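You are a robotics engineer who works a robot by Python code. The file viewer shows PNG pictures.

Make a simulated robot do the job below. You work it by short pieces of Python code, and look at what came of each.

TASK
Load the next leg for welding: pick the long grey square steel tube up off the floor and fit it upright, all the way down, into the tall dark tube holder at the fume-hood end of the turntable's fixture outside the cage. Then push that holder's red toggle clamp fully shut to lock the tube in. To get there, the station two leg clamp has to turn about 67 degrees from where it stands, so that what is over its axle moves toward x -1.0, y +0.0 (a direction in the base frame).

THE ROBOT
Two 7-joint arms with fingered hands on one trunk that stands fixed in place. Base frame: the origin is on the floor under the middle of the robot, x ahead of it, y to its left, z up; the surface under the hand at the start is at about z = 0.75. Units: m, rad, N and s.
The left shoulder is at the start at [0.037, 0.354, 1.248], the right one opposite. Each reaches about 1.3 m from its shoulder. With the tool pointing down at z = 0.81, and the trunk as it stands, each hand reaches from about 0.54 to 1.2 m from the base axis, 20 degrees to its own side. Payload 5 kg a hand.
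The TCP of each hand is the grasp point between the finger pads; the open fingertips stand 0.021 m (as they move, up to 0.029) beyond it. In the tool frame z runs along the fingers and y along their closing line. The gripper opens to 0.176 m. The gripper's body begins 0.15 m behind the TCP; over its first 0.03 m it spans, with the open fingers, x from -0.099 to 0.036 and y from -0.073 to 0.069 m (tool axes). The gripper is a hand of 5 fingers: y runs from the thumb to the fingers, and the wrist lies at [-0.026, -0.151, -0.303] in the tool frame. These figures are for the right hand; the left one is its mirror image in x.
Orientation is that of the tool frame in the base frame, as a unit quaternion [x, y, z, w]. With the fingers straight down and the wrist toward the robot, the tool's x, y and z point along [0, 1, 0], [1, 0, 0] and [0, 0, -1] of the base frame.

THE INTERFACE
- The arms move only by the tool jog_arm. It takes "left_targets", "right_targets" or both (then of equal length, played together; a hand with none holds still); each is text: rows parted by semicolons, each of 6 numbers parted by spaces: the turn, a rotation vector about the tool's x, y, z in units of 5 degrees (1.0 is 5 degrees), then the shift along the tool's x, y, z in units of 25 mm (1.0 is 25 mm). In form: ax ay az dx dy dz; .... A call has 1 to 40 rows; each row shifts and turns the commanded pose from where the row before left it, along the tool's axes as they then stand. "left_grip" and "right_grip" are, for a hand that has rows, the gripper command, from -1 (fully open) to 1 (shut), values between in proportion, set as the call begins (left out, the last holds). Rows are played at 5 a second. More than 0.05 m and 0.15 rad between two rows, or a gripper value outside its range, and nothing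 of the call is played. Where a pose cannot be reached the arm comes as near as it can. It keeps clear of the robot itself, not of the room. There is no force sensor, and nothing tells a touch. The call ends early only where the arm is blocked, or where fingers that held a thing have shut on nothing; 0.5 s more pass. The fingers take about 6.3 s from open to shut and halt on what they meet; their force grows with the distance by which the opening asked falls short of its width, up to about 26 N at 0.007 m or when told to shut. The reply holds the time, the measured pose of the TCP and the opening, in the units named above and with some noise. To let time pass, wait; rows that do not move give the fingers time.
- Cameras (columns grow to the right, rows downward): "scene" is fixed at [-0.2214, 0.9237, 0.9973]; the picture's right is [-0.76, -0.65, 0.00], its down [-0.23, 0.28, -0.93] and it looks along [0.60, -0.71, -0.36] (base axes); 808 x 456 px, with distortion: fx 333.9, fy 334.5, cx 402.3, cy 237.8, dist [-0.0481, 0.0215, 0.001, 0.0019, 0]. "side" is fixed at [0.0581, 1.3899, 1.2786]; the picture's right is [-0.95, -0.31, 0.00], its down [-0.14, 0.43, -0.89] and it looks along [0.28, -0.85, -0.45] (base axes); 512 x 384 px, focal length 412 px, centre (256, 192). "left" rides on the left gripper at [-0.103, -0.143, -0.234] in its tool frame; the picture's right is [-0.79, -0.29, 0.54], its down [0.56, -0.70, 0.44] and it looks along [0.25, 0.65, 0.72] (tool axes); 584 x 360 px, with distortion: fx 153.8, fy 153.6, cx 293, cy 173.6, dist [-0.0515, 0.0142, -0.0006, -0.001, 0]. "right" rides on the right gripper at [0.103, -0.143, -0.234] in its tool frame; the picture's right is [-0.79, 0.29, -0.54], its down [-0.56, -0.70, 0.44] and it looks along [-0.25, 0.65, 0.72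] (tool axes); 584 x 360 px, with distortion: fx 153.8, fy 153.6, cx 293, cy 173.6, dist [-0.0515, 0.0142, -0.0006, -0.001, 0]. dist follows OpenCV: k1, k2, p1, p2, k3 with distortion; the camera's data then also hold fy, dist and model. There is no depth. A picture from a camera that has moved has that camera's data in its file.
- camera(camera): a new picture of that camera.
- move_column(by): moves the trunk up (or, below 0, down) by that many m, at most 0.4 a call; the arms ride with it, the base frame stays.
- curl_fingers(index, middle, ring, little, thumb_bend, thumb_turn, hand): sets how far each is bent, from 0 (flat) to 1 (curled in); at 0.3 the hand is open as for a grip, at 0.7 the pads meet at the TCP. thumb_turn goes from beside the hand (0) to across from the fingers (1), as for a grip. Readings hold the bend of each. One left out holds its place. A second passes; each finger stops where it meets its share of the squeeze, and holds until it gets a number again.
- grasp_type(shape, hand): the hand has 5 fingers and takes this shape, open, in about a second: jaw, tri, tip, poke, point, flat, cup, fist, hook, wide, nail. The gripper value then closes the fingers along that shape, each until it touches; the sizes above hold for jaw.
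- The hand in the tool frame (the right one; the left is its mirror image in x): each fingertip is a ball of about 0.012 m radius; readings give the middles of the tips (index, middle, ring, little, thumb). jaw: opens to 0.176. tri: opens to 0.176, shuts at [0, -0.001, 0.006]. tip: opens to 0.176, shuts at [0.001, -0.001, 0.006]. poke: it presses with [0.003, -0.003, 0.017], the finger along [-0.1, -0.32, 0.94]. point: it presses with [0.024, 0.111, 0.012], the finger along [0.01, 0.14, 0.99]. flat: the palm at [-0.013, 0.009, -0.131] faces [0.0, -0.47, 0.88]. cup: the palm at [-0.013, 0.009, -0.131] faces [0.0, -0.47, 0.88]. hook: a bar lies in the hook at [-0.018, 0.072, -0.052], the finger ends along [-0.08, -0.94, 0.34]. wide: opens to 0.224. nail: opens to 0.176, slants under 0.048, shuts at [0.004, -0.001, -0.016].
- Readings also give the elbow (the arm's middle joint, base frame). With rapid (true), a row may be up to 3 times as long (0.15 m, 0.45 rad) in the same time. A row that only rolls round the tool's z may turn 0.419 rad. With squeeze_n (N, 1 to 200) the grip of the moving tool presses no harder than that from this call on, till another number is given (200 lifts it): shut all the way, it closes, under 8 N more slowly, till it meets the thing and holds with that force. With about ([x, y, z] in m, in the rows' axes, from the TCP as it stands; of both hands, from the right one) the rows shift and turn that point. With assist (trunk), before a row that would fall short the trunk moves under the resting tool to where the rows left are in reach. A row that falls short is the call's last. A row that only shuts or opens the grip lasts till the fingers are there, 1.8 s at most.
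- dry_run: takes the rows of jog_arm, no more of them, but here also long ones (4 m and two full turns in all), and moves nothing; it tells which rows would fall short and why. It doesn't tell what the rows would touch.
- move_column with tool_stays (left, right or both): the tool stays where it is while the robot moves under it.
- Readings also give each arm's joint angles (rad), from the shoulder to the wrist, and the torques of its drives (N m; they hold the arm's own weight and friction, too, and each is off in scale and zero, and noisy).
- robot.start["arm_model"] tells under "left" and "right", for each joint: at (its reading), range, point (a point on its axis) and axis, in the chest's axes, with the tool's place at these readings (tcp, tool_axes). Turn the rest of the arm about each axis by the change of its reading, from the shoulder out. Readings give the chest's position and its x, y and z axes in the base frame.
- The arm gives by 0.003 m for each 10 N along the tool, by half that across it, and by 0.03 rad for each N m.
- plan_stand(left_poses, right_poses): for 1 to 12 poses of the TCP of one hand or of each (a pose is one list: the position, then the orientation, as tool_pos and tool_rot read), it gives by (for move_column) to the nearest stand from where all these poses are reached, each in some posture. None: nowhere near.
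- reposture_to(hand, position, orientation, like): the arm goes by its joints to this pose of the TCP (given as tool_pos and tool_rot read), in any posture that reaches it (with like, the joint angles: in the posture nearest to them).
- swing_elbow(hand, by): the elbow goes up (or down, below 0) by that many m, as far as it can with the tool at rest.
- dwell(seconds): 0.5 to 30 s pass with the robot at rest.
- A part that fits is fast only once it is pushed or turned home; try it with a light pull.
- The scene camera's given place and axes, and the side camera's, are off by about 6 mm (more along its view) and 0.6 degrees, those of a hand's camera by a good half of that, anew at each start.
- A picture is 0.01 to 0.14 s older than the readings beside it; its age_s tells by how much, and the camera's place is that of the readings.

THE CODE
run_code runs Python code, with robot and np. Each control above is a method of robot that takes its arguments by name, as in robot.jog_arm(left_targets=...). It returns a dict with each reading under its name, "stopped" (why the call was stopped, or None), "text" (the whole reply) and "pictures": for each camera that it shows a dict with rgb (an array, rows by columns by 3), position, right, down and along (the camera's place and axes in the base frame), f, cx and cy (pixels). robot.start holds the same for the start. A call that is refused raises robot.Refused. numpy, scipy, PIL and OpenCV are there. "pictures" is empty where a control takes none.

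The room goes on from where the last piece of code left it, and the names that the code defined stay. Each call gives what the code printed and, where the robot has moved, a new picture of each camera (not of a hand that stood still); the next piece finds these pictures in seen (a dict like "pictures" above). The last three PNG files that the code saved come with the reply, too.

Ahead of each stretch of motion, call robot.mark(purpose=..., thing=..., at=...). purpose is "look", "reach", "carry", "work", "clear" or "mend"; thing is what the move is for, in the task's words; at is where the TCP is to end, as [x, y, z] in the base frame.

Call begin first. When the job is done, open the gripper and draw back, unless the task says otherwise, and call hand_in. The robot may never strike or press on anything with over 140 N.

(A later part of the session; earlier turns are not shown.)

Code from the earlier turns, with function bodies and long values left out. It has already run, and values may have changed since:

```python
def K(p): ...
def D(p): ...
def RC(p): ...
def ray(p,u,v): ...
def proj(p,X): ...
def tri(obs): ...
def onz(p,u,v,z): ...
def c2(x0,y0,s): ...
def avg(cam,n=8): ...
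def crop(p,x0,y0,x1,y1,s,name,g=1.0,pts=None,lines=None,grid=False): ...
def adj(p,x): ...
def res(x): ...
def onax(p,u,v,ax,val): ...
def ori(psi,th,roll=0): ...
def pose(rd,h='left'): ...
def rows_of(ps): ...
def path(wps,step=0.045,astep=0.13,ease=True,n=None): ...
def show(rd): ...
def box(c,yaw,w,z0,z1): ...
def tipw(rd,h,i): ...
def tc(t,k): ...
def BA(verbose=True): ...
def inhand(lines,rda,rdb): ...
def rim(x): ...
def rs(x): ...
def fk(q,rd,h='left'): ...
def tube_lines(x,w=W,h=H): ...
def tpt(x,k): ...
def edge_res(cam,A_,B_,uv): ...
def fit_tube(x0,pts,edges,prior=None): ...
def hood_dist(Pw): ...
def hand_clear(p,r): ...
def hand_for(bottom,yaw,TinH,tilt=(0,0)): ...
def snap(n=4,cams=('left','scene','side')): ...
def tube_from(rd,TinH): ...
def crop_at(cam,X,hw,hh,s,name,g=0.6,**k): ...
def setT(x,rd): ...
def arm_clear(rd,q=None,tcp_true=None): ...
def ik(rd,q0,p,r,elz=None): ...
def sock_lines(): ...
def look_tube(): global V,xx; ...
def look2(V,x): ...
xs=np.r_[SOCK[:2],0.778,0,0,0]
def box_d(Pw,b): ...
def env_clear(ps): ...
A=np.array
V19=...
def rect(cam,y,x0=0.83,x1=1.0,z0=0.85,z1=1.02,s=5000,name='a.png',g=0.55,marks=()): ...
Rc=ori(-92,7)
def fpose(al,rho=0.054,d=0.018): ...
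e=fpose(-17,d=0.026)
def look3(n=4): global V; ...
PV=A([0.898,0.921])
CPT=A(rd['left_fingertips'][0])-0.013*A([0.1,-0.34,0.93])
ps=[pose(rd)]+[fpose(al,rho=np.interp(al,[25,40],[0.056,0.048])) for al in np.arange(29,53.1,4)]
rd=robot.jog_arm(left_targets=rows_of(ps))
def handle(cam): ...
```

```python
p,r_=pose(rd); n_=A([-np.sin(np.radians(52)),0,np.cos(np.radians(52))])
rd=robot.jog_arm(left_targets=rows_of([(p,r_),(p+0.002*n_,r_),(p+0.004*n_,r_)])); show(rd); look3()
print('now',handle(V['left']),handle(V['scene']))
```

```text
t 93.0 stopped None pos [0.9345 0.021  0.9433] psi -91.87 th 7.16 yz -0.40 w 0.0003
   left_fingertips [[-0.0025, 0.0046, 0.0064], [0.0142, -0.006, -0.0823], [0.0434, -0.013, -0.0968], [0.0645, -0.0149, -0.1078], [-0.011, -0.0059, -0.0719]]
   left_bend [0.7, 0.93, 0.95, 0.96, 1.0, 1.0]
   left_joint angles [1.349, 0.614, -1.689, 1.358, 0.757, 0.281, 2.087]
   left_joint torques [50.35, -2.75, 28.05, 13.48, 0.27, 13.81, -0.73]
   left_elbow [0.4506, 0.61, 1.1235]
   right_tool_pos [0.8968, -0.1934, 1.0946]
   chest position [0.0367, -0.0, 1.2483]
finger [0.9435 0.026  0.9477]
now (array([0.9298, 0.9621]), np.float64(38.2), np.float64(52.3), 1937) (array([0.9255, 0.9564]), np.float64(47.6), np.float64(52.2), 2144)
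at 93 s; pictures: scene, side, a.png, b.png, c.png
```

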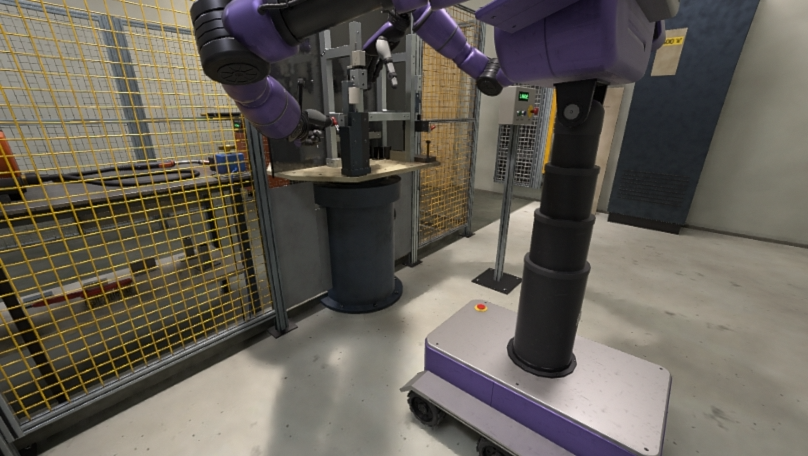

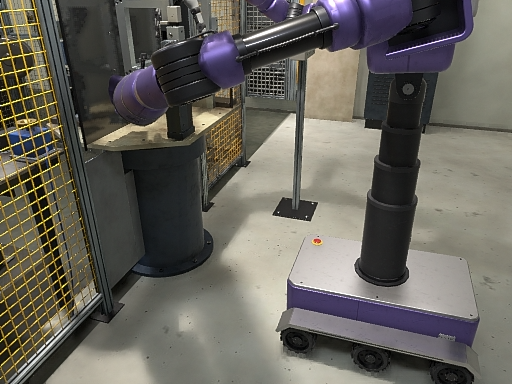

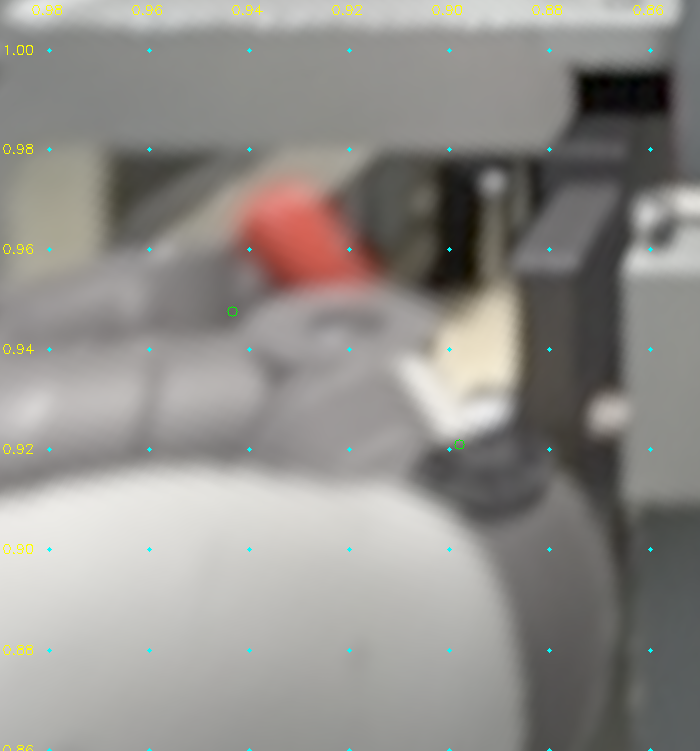

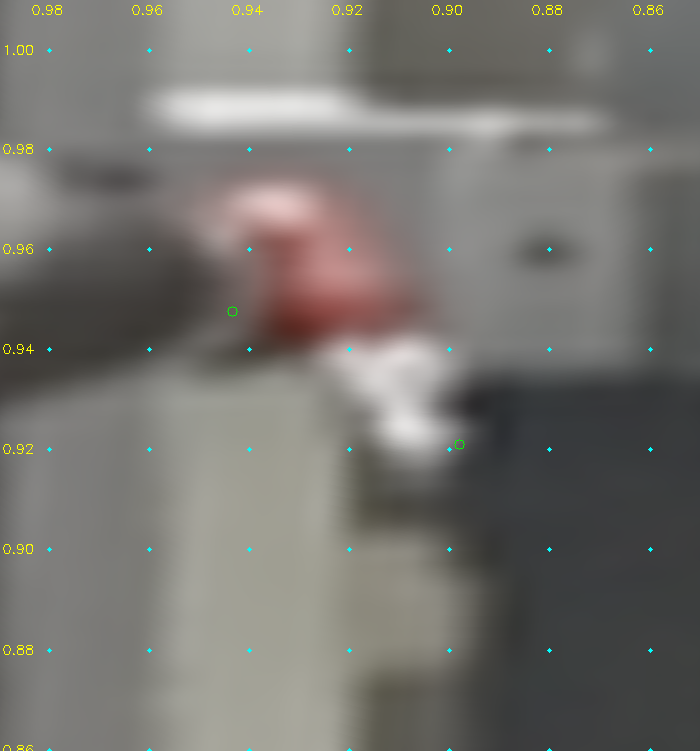

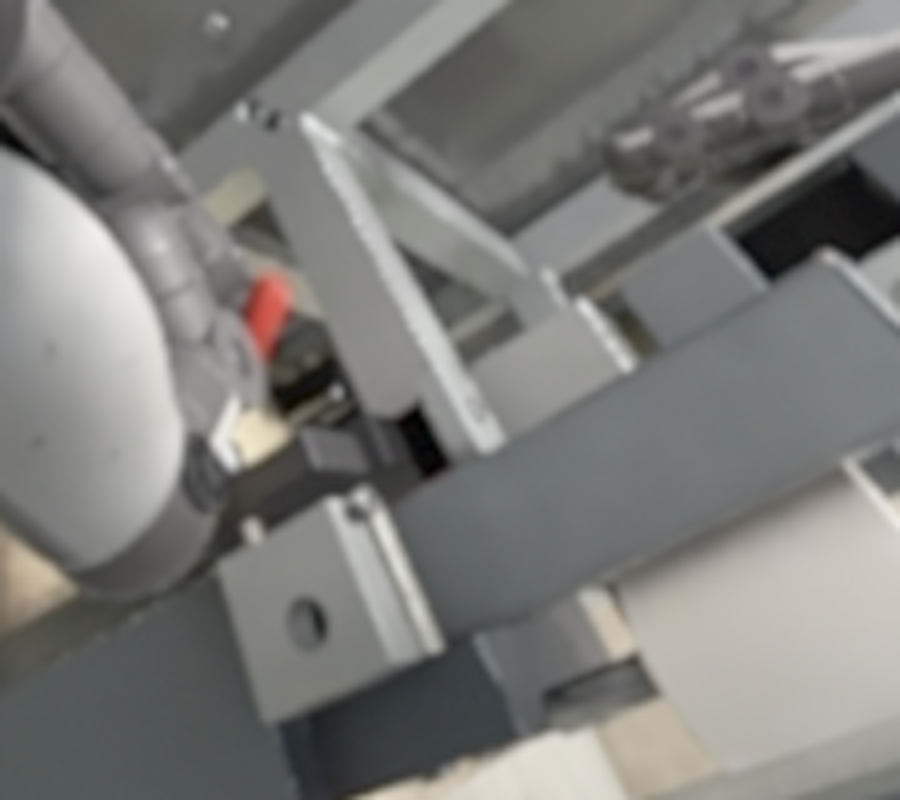

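```python
p,r_=pose(rd); end=A([0.94,0.115,0.925])
robot.mark(purpose='clear',thing='red toggle clamp',at=end.tolist())
rd=robot.jog_arm(left_targets=rows_of(path([(p,r_),(p-0.014*n_+[0,0.003,0],r_),(end,r_)],step=0.015))); show(rd); look3(6)
print('now',handle(V['left']),handle(V['scene']))
Vr=snap(4,cams=('right',)); crop(Vr['right'],80,110,190,220,8,'b.png',0.9,lines=tube_lines(xs)[1:2])
crop(V['left'],270,150,530,350,4,'c.png',0.6,lines=tube_lines(xs))
```

```text
t 95.9 stopped None pos [0.9361 0.1149 0.9289] psi -91.84 th 7.00 yz 0.00 w 0.0003
   left_fingertips [[-0.0039, 0.001, 0.0053], [0.0142, -0.006, -0.0823], [0.0434, -0.013, -0.0968], [0.0645, -0.0149, -0.1078], [-0.011, -0.0059, -0.0719]]
   left_bend [0.71, 0.93, 0.95, 0.96, 1.0, 1.0]
   left_joint angles [1.401, 0.702, -1.813, 1.316, 0.73, 0.442, 2.162]
   left_joint torques [47.0, 2.53, 24.81, 3.65, 1.57, 8.26, -0.75]
   left_elbow [0.425, 0.6488, 1.1441]
   right_tool_pos [0.8951, -0.1946, 1.0975]
   chest position [0.0344, 0.0002, 1.2471]
finger [0.9415 0.121  0.9349]
now (array([0.927 , 0.9574]), np.float64(48.9), np.float64(51.4), 2650) (array([0.9282, 0.9574]), np.float64(31.2), np.float64(50.3), 3070)
at 96 s; pictures: scene, left, side, a.png, b.png, c.png
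```

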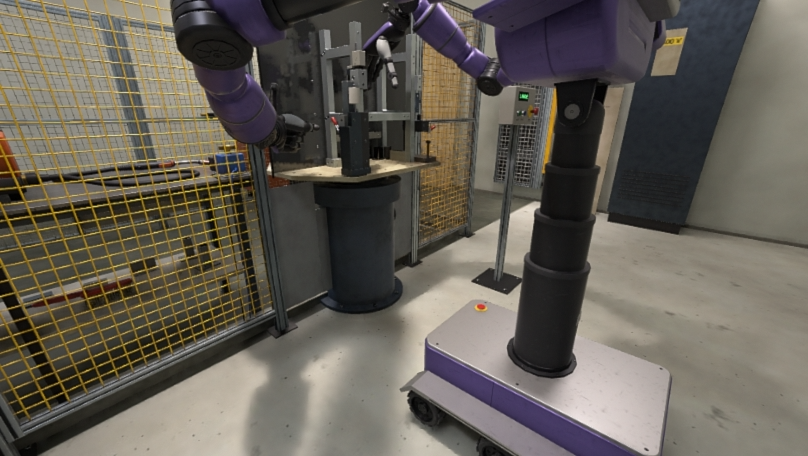

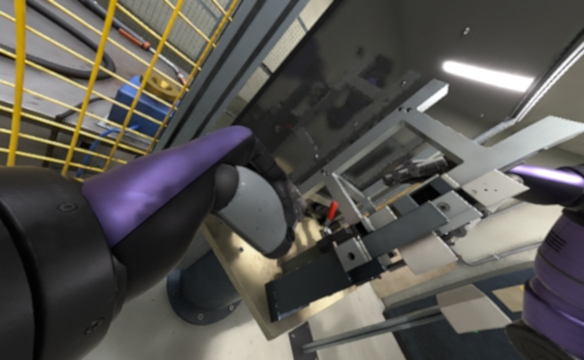

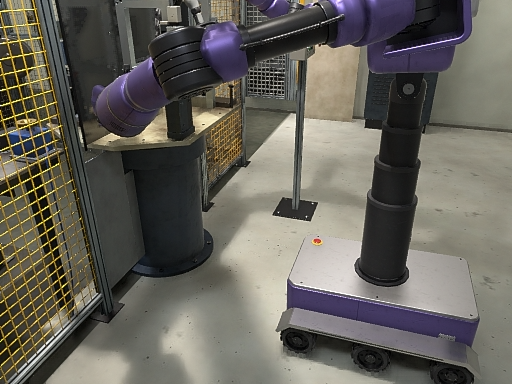

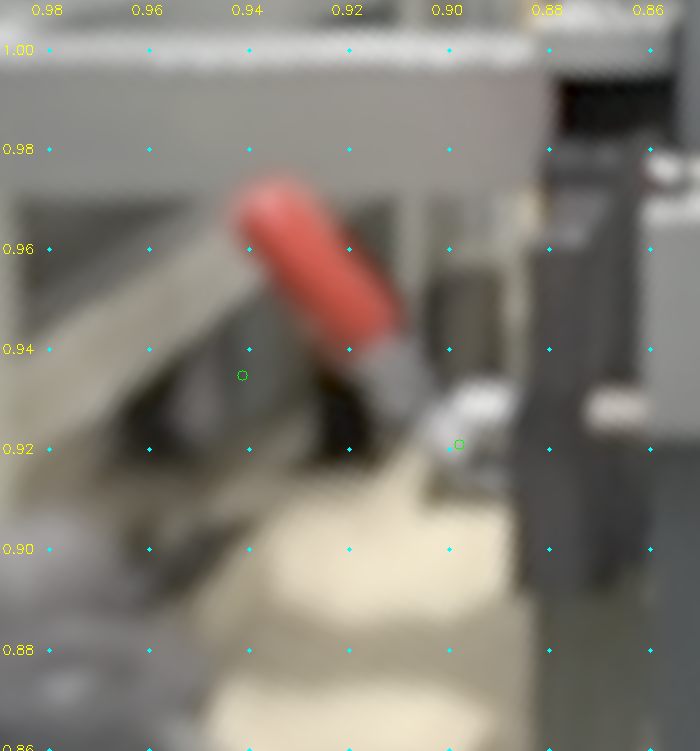

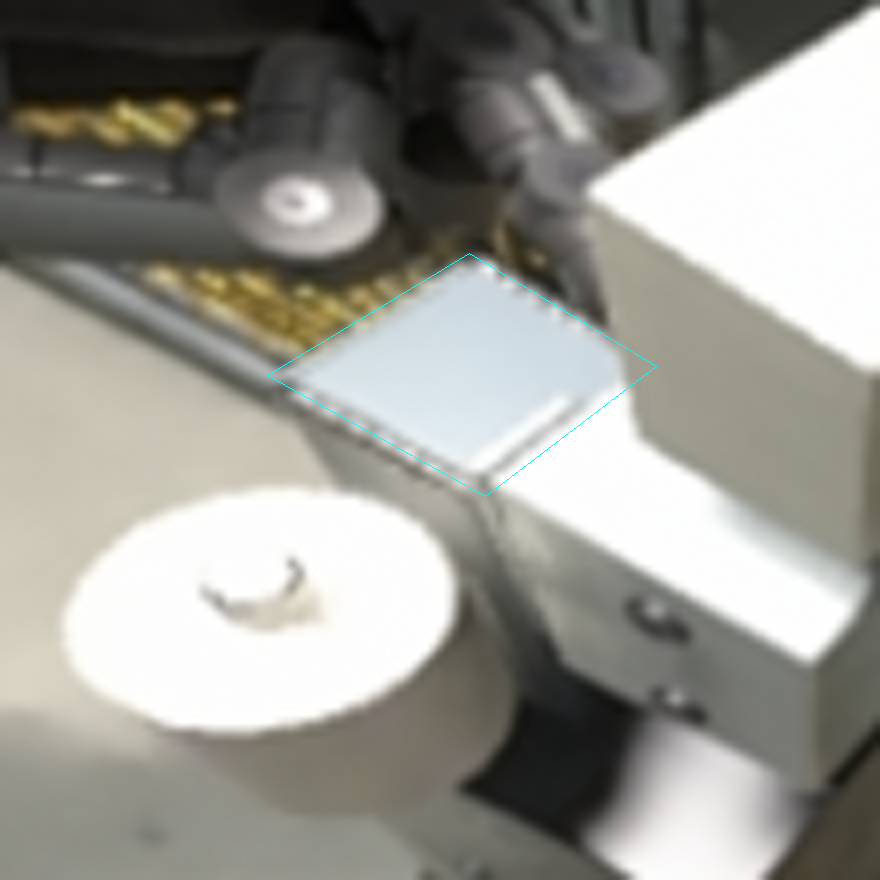

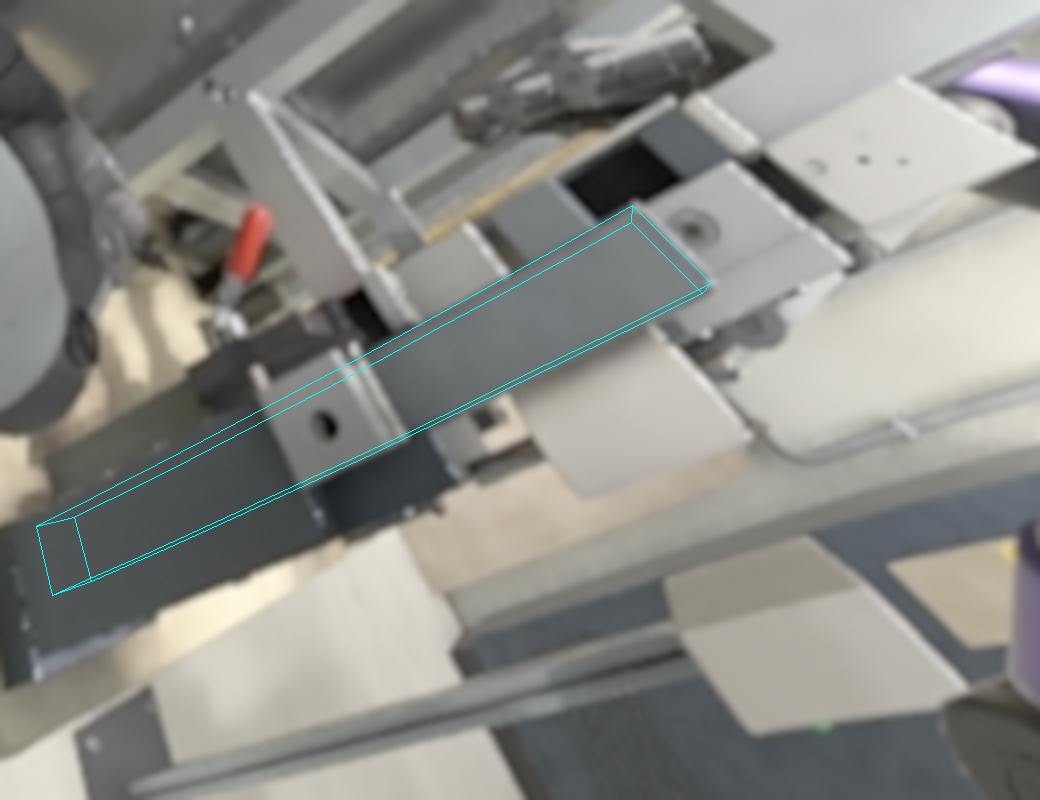

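```python
p,r_=pose(rd); end=A([0.70,0.23,0.95])
ps=path([(p,r_),(A([0.86,0.18,0.935]),ori(-90,12)),(end,ori(-88,20))],step=0.035); print(env_clear(ps),np.min([hand_clear(*q) for q in ps],0))
robot.mark(purpose='clear',thing='tube holder',at=end.tolist())
rd=robot.jog_arm(left_targets=rows_of(ps),left_grip=-1); show(rd)
rd=robot.grasp_type(shape='jaw',hand='left'); show(rd)
V=snap(5,cams=('left','scene','side','right')); print(handle(V['left']),handle(V['scene']) if True else '')
crop_at(V['left'],[0.86,0.028,0.95],100,75,5,'a.png',0.6,lines=tube_lines(xs)[1:2])
crop(V['right'],80,110,190,220,8,'b.png',0.9,lines=tube_lines(xs)[1:2])
```

```text
{'holder': 0.059, 'roller': 0.107, 'tube': 0.072, 'blocks': 0.113, 'b1': 0.245, 'frame': 0.127, 'table': 0.08, 'panel': 0.078, 'foot': 0.174} [0.247 0.266 0.191]
t 98.6 stopped None pos [0.7014 0.2321 0.9494] psi -87.84 th 20.35 yz -0.02 w 0.0003
   left_fingertips [[-0.0039, 0.001, 0.0053], [0.0142, -0.006, -0.0823], [0.0434, -0.013, -0.0968], [0.0652, -0.0153, -0.1085], [-0.011, -0.0059, -0.0719]]
   left_bend [0.71, 0.93, 0.95, 0.96, 1.0, 1.0]
   left_joint angles [1.278, 1.274, -1.625, 2.065, 0.698, 0.026, 1.918]
   left_joint torques [28.18, 12.62, 26.8, 11.41, -0.55, 8.51, -0.87]
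   left_elbow [0.2072, 0.8224, 1.1828]
   right_tool_pos [0.895, -0.1944, 1.0976]
   chest position [0.0342, 0.0003, 1.2471]
t 99.5 stopped None pos [0.7032 0.2325 0.9516] psi -88.17 th 20.17 yz 0.21 w 0.1634
   left_fingertips [[-0.0086, 0.0903, 0.0074], [0.0196, 0.0881, 0.007], [0.0491, 0.0949, 0.0023], [0.0755, 0.0839, -0.0255], [-0.0014, -0.0953, 0.005]]
   left_bend [0.33, 0.35, 0.33, 0.4, 0.32, 0.98]
   left_joint angles [1.292, 1.271, -1.639, 2.058, 0.695, 0.042, 1.922]
   left_joint torques [29.16, 11.78, 24.04, 11.25, -0.63, 9.13, -1.02]
   left_elbow [0.2026, 0.8204, 1.1816]
   right_tool_pos [0.8952, -0.1945, 1.0974]
   chest position [0.0344, 0.0003, 1.2471]
code47:7: RuntimeWarning: Mean of empty slice.
  m=(im[...,0]-np.maximum(im[...,1],im[...,2])>35)&(im[...,0]>1.35*im[...,1]); v,u=np.nonzero(m); Q=np.c_[0.99-u/s,1.01-v/s]; c=Q.mean(0); w,e=np.linalg.eigh(np.cov(Q.T)); d=e[:,1]*np.sign(e[:,1]@(c-PV))
numpy/_core/_methods.py:136: RuntimeWarning: invalid value encountered in divide
  ret = um.true_divide(
numpy/lib/_function_base_impl.py:571: RuntimeWarning: Mean of empty slice.
  avg = a.mean(axis, **keepdims_kw)
code47:7: RuntimeWarning: Degrees of freedom <= 0 for slice
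  m=(im[...,0]-np.maximum(im[...,1],im[...,2])>35)&(im[...,0]>1.35*im[...,1]); v,u=np.nonzero(m); Q=np.c_[0.99-u/s,1.01-v/s]; c=Q.mean(0); w,e=np.linalg.eigh(np.cov(Q.T)); d=e[:,1]*np.sign(e[:,1]@(c-PV))
numpy/lib/_function_base_impl.py:2914: RuntimeWarning: divide by zero encountered in divide
  c *= np.true_divide(1, fact)
numpy/lib/_function_base_impl.py:2914: RuntimeWarning: invalid value encountered in multiply
  c *= np.true_divide(1, fact)
(array([0.9287, 0.959 ]), np.float64(43.7), np.float64(51.0), 3947) (array([nan, nan]), np.float64(nan), np.float64(nan), 0)
a.png (230, 98, 5)
at 100 s; pictures: scene, left, side, a.png, b.png
```

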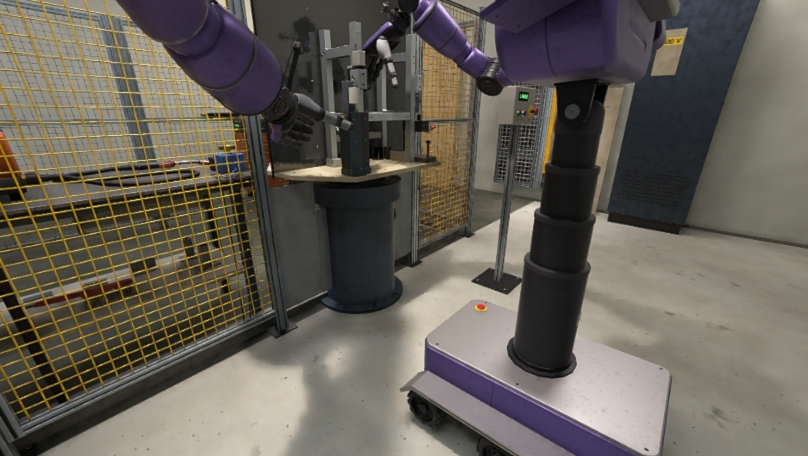

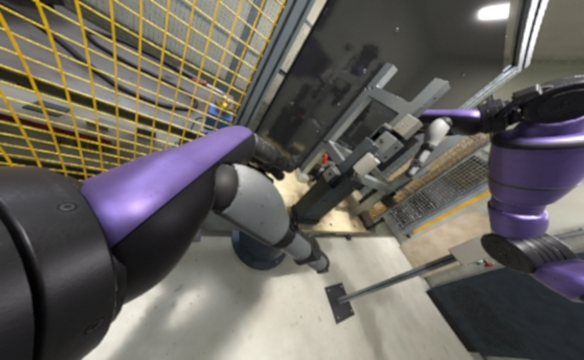

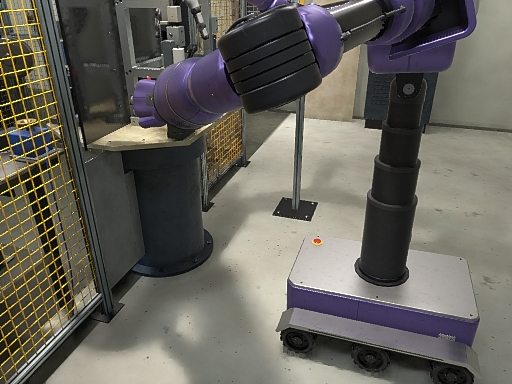

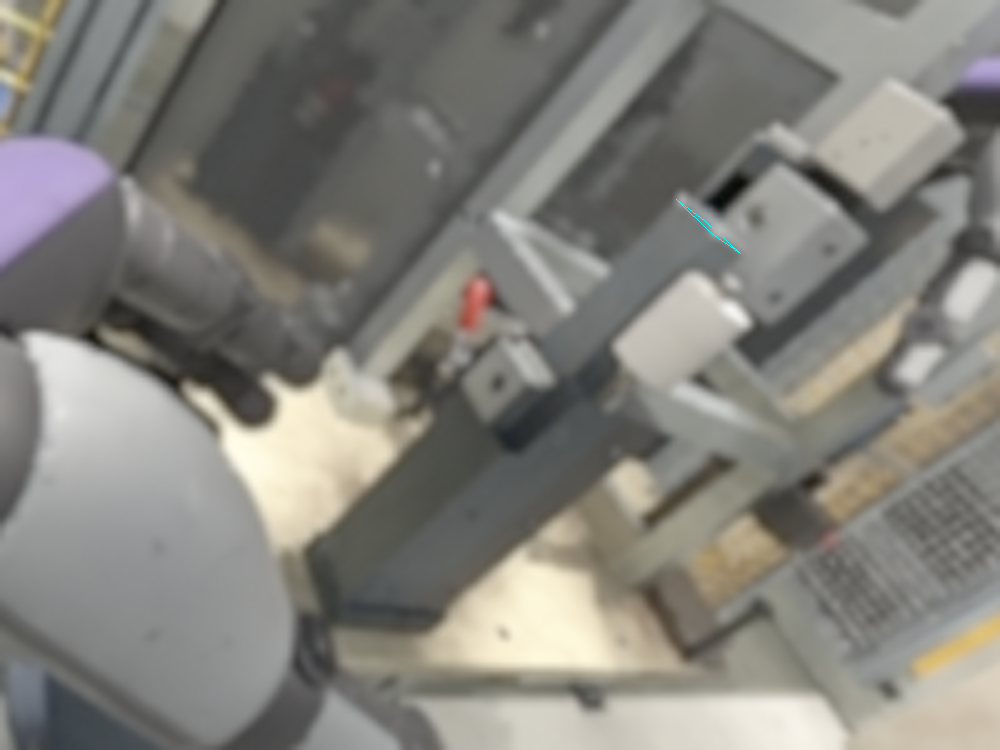

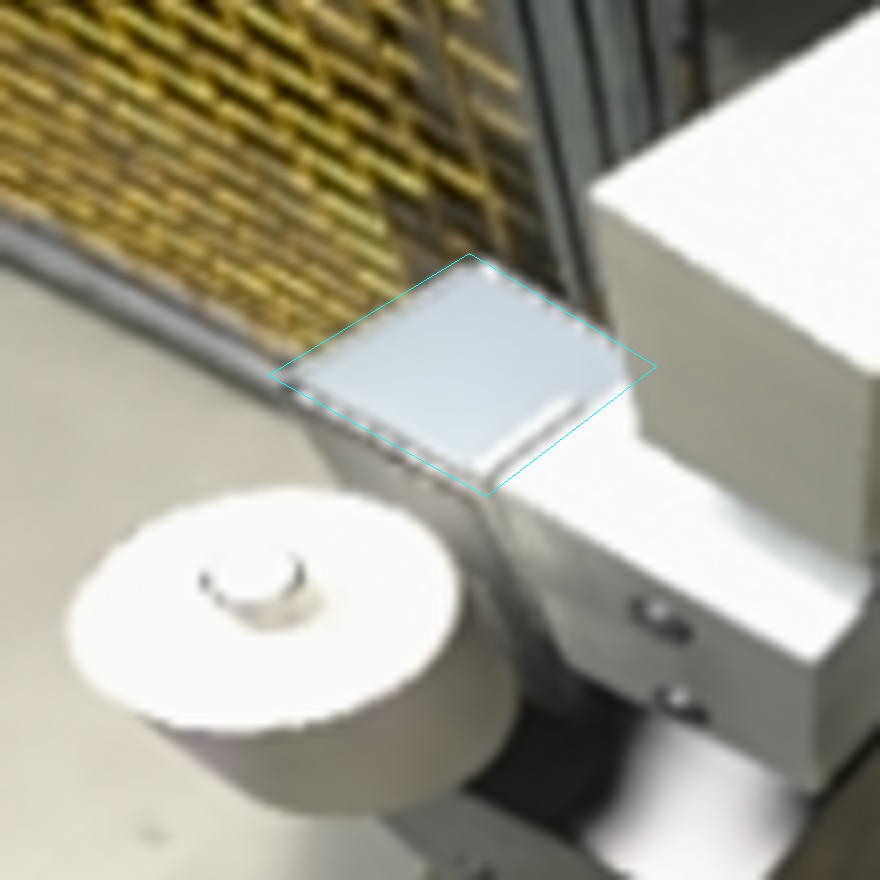

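Request:
hand_in()

```text
Handed in.
```

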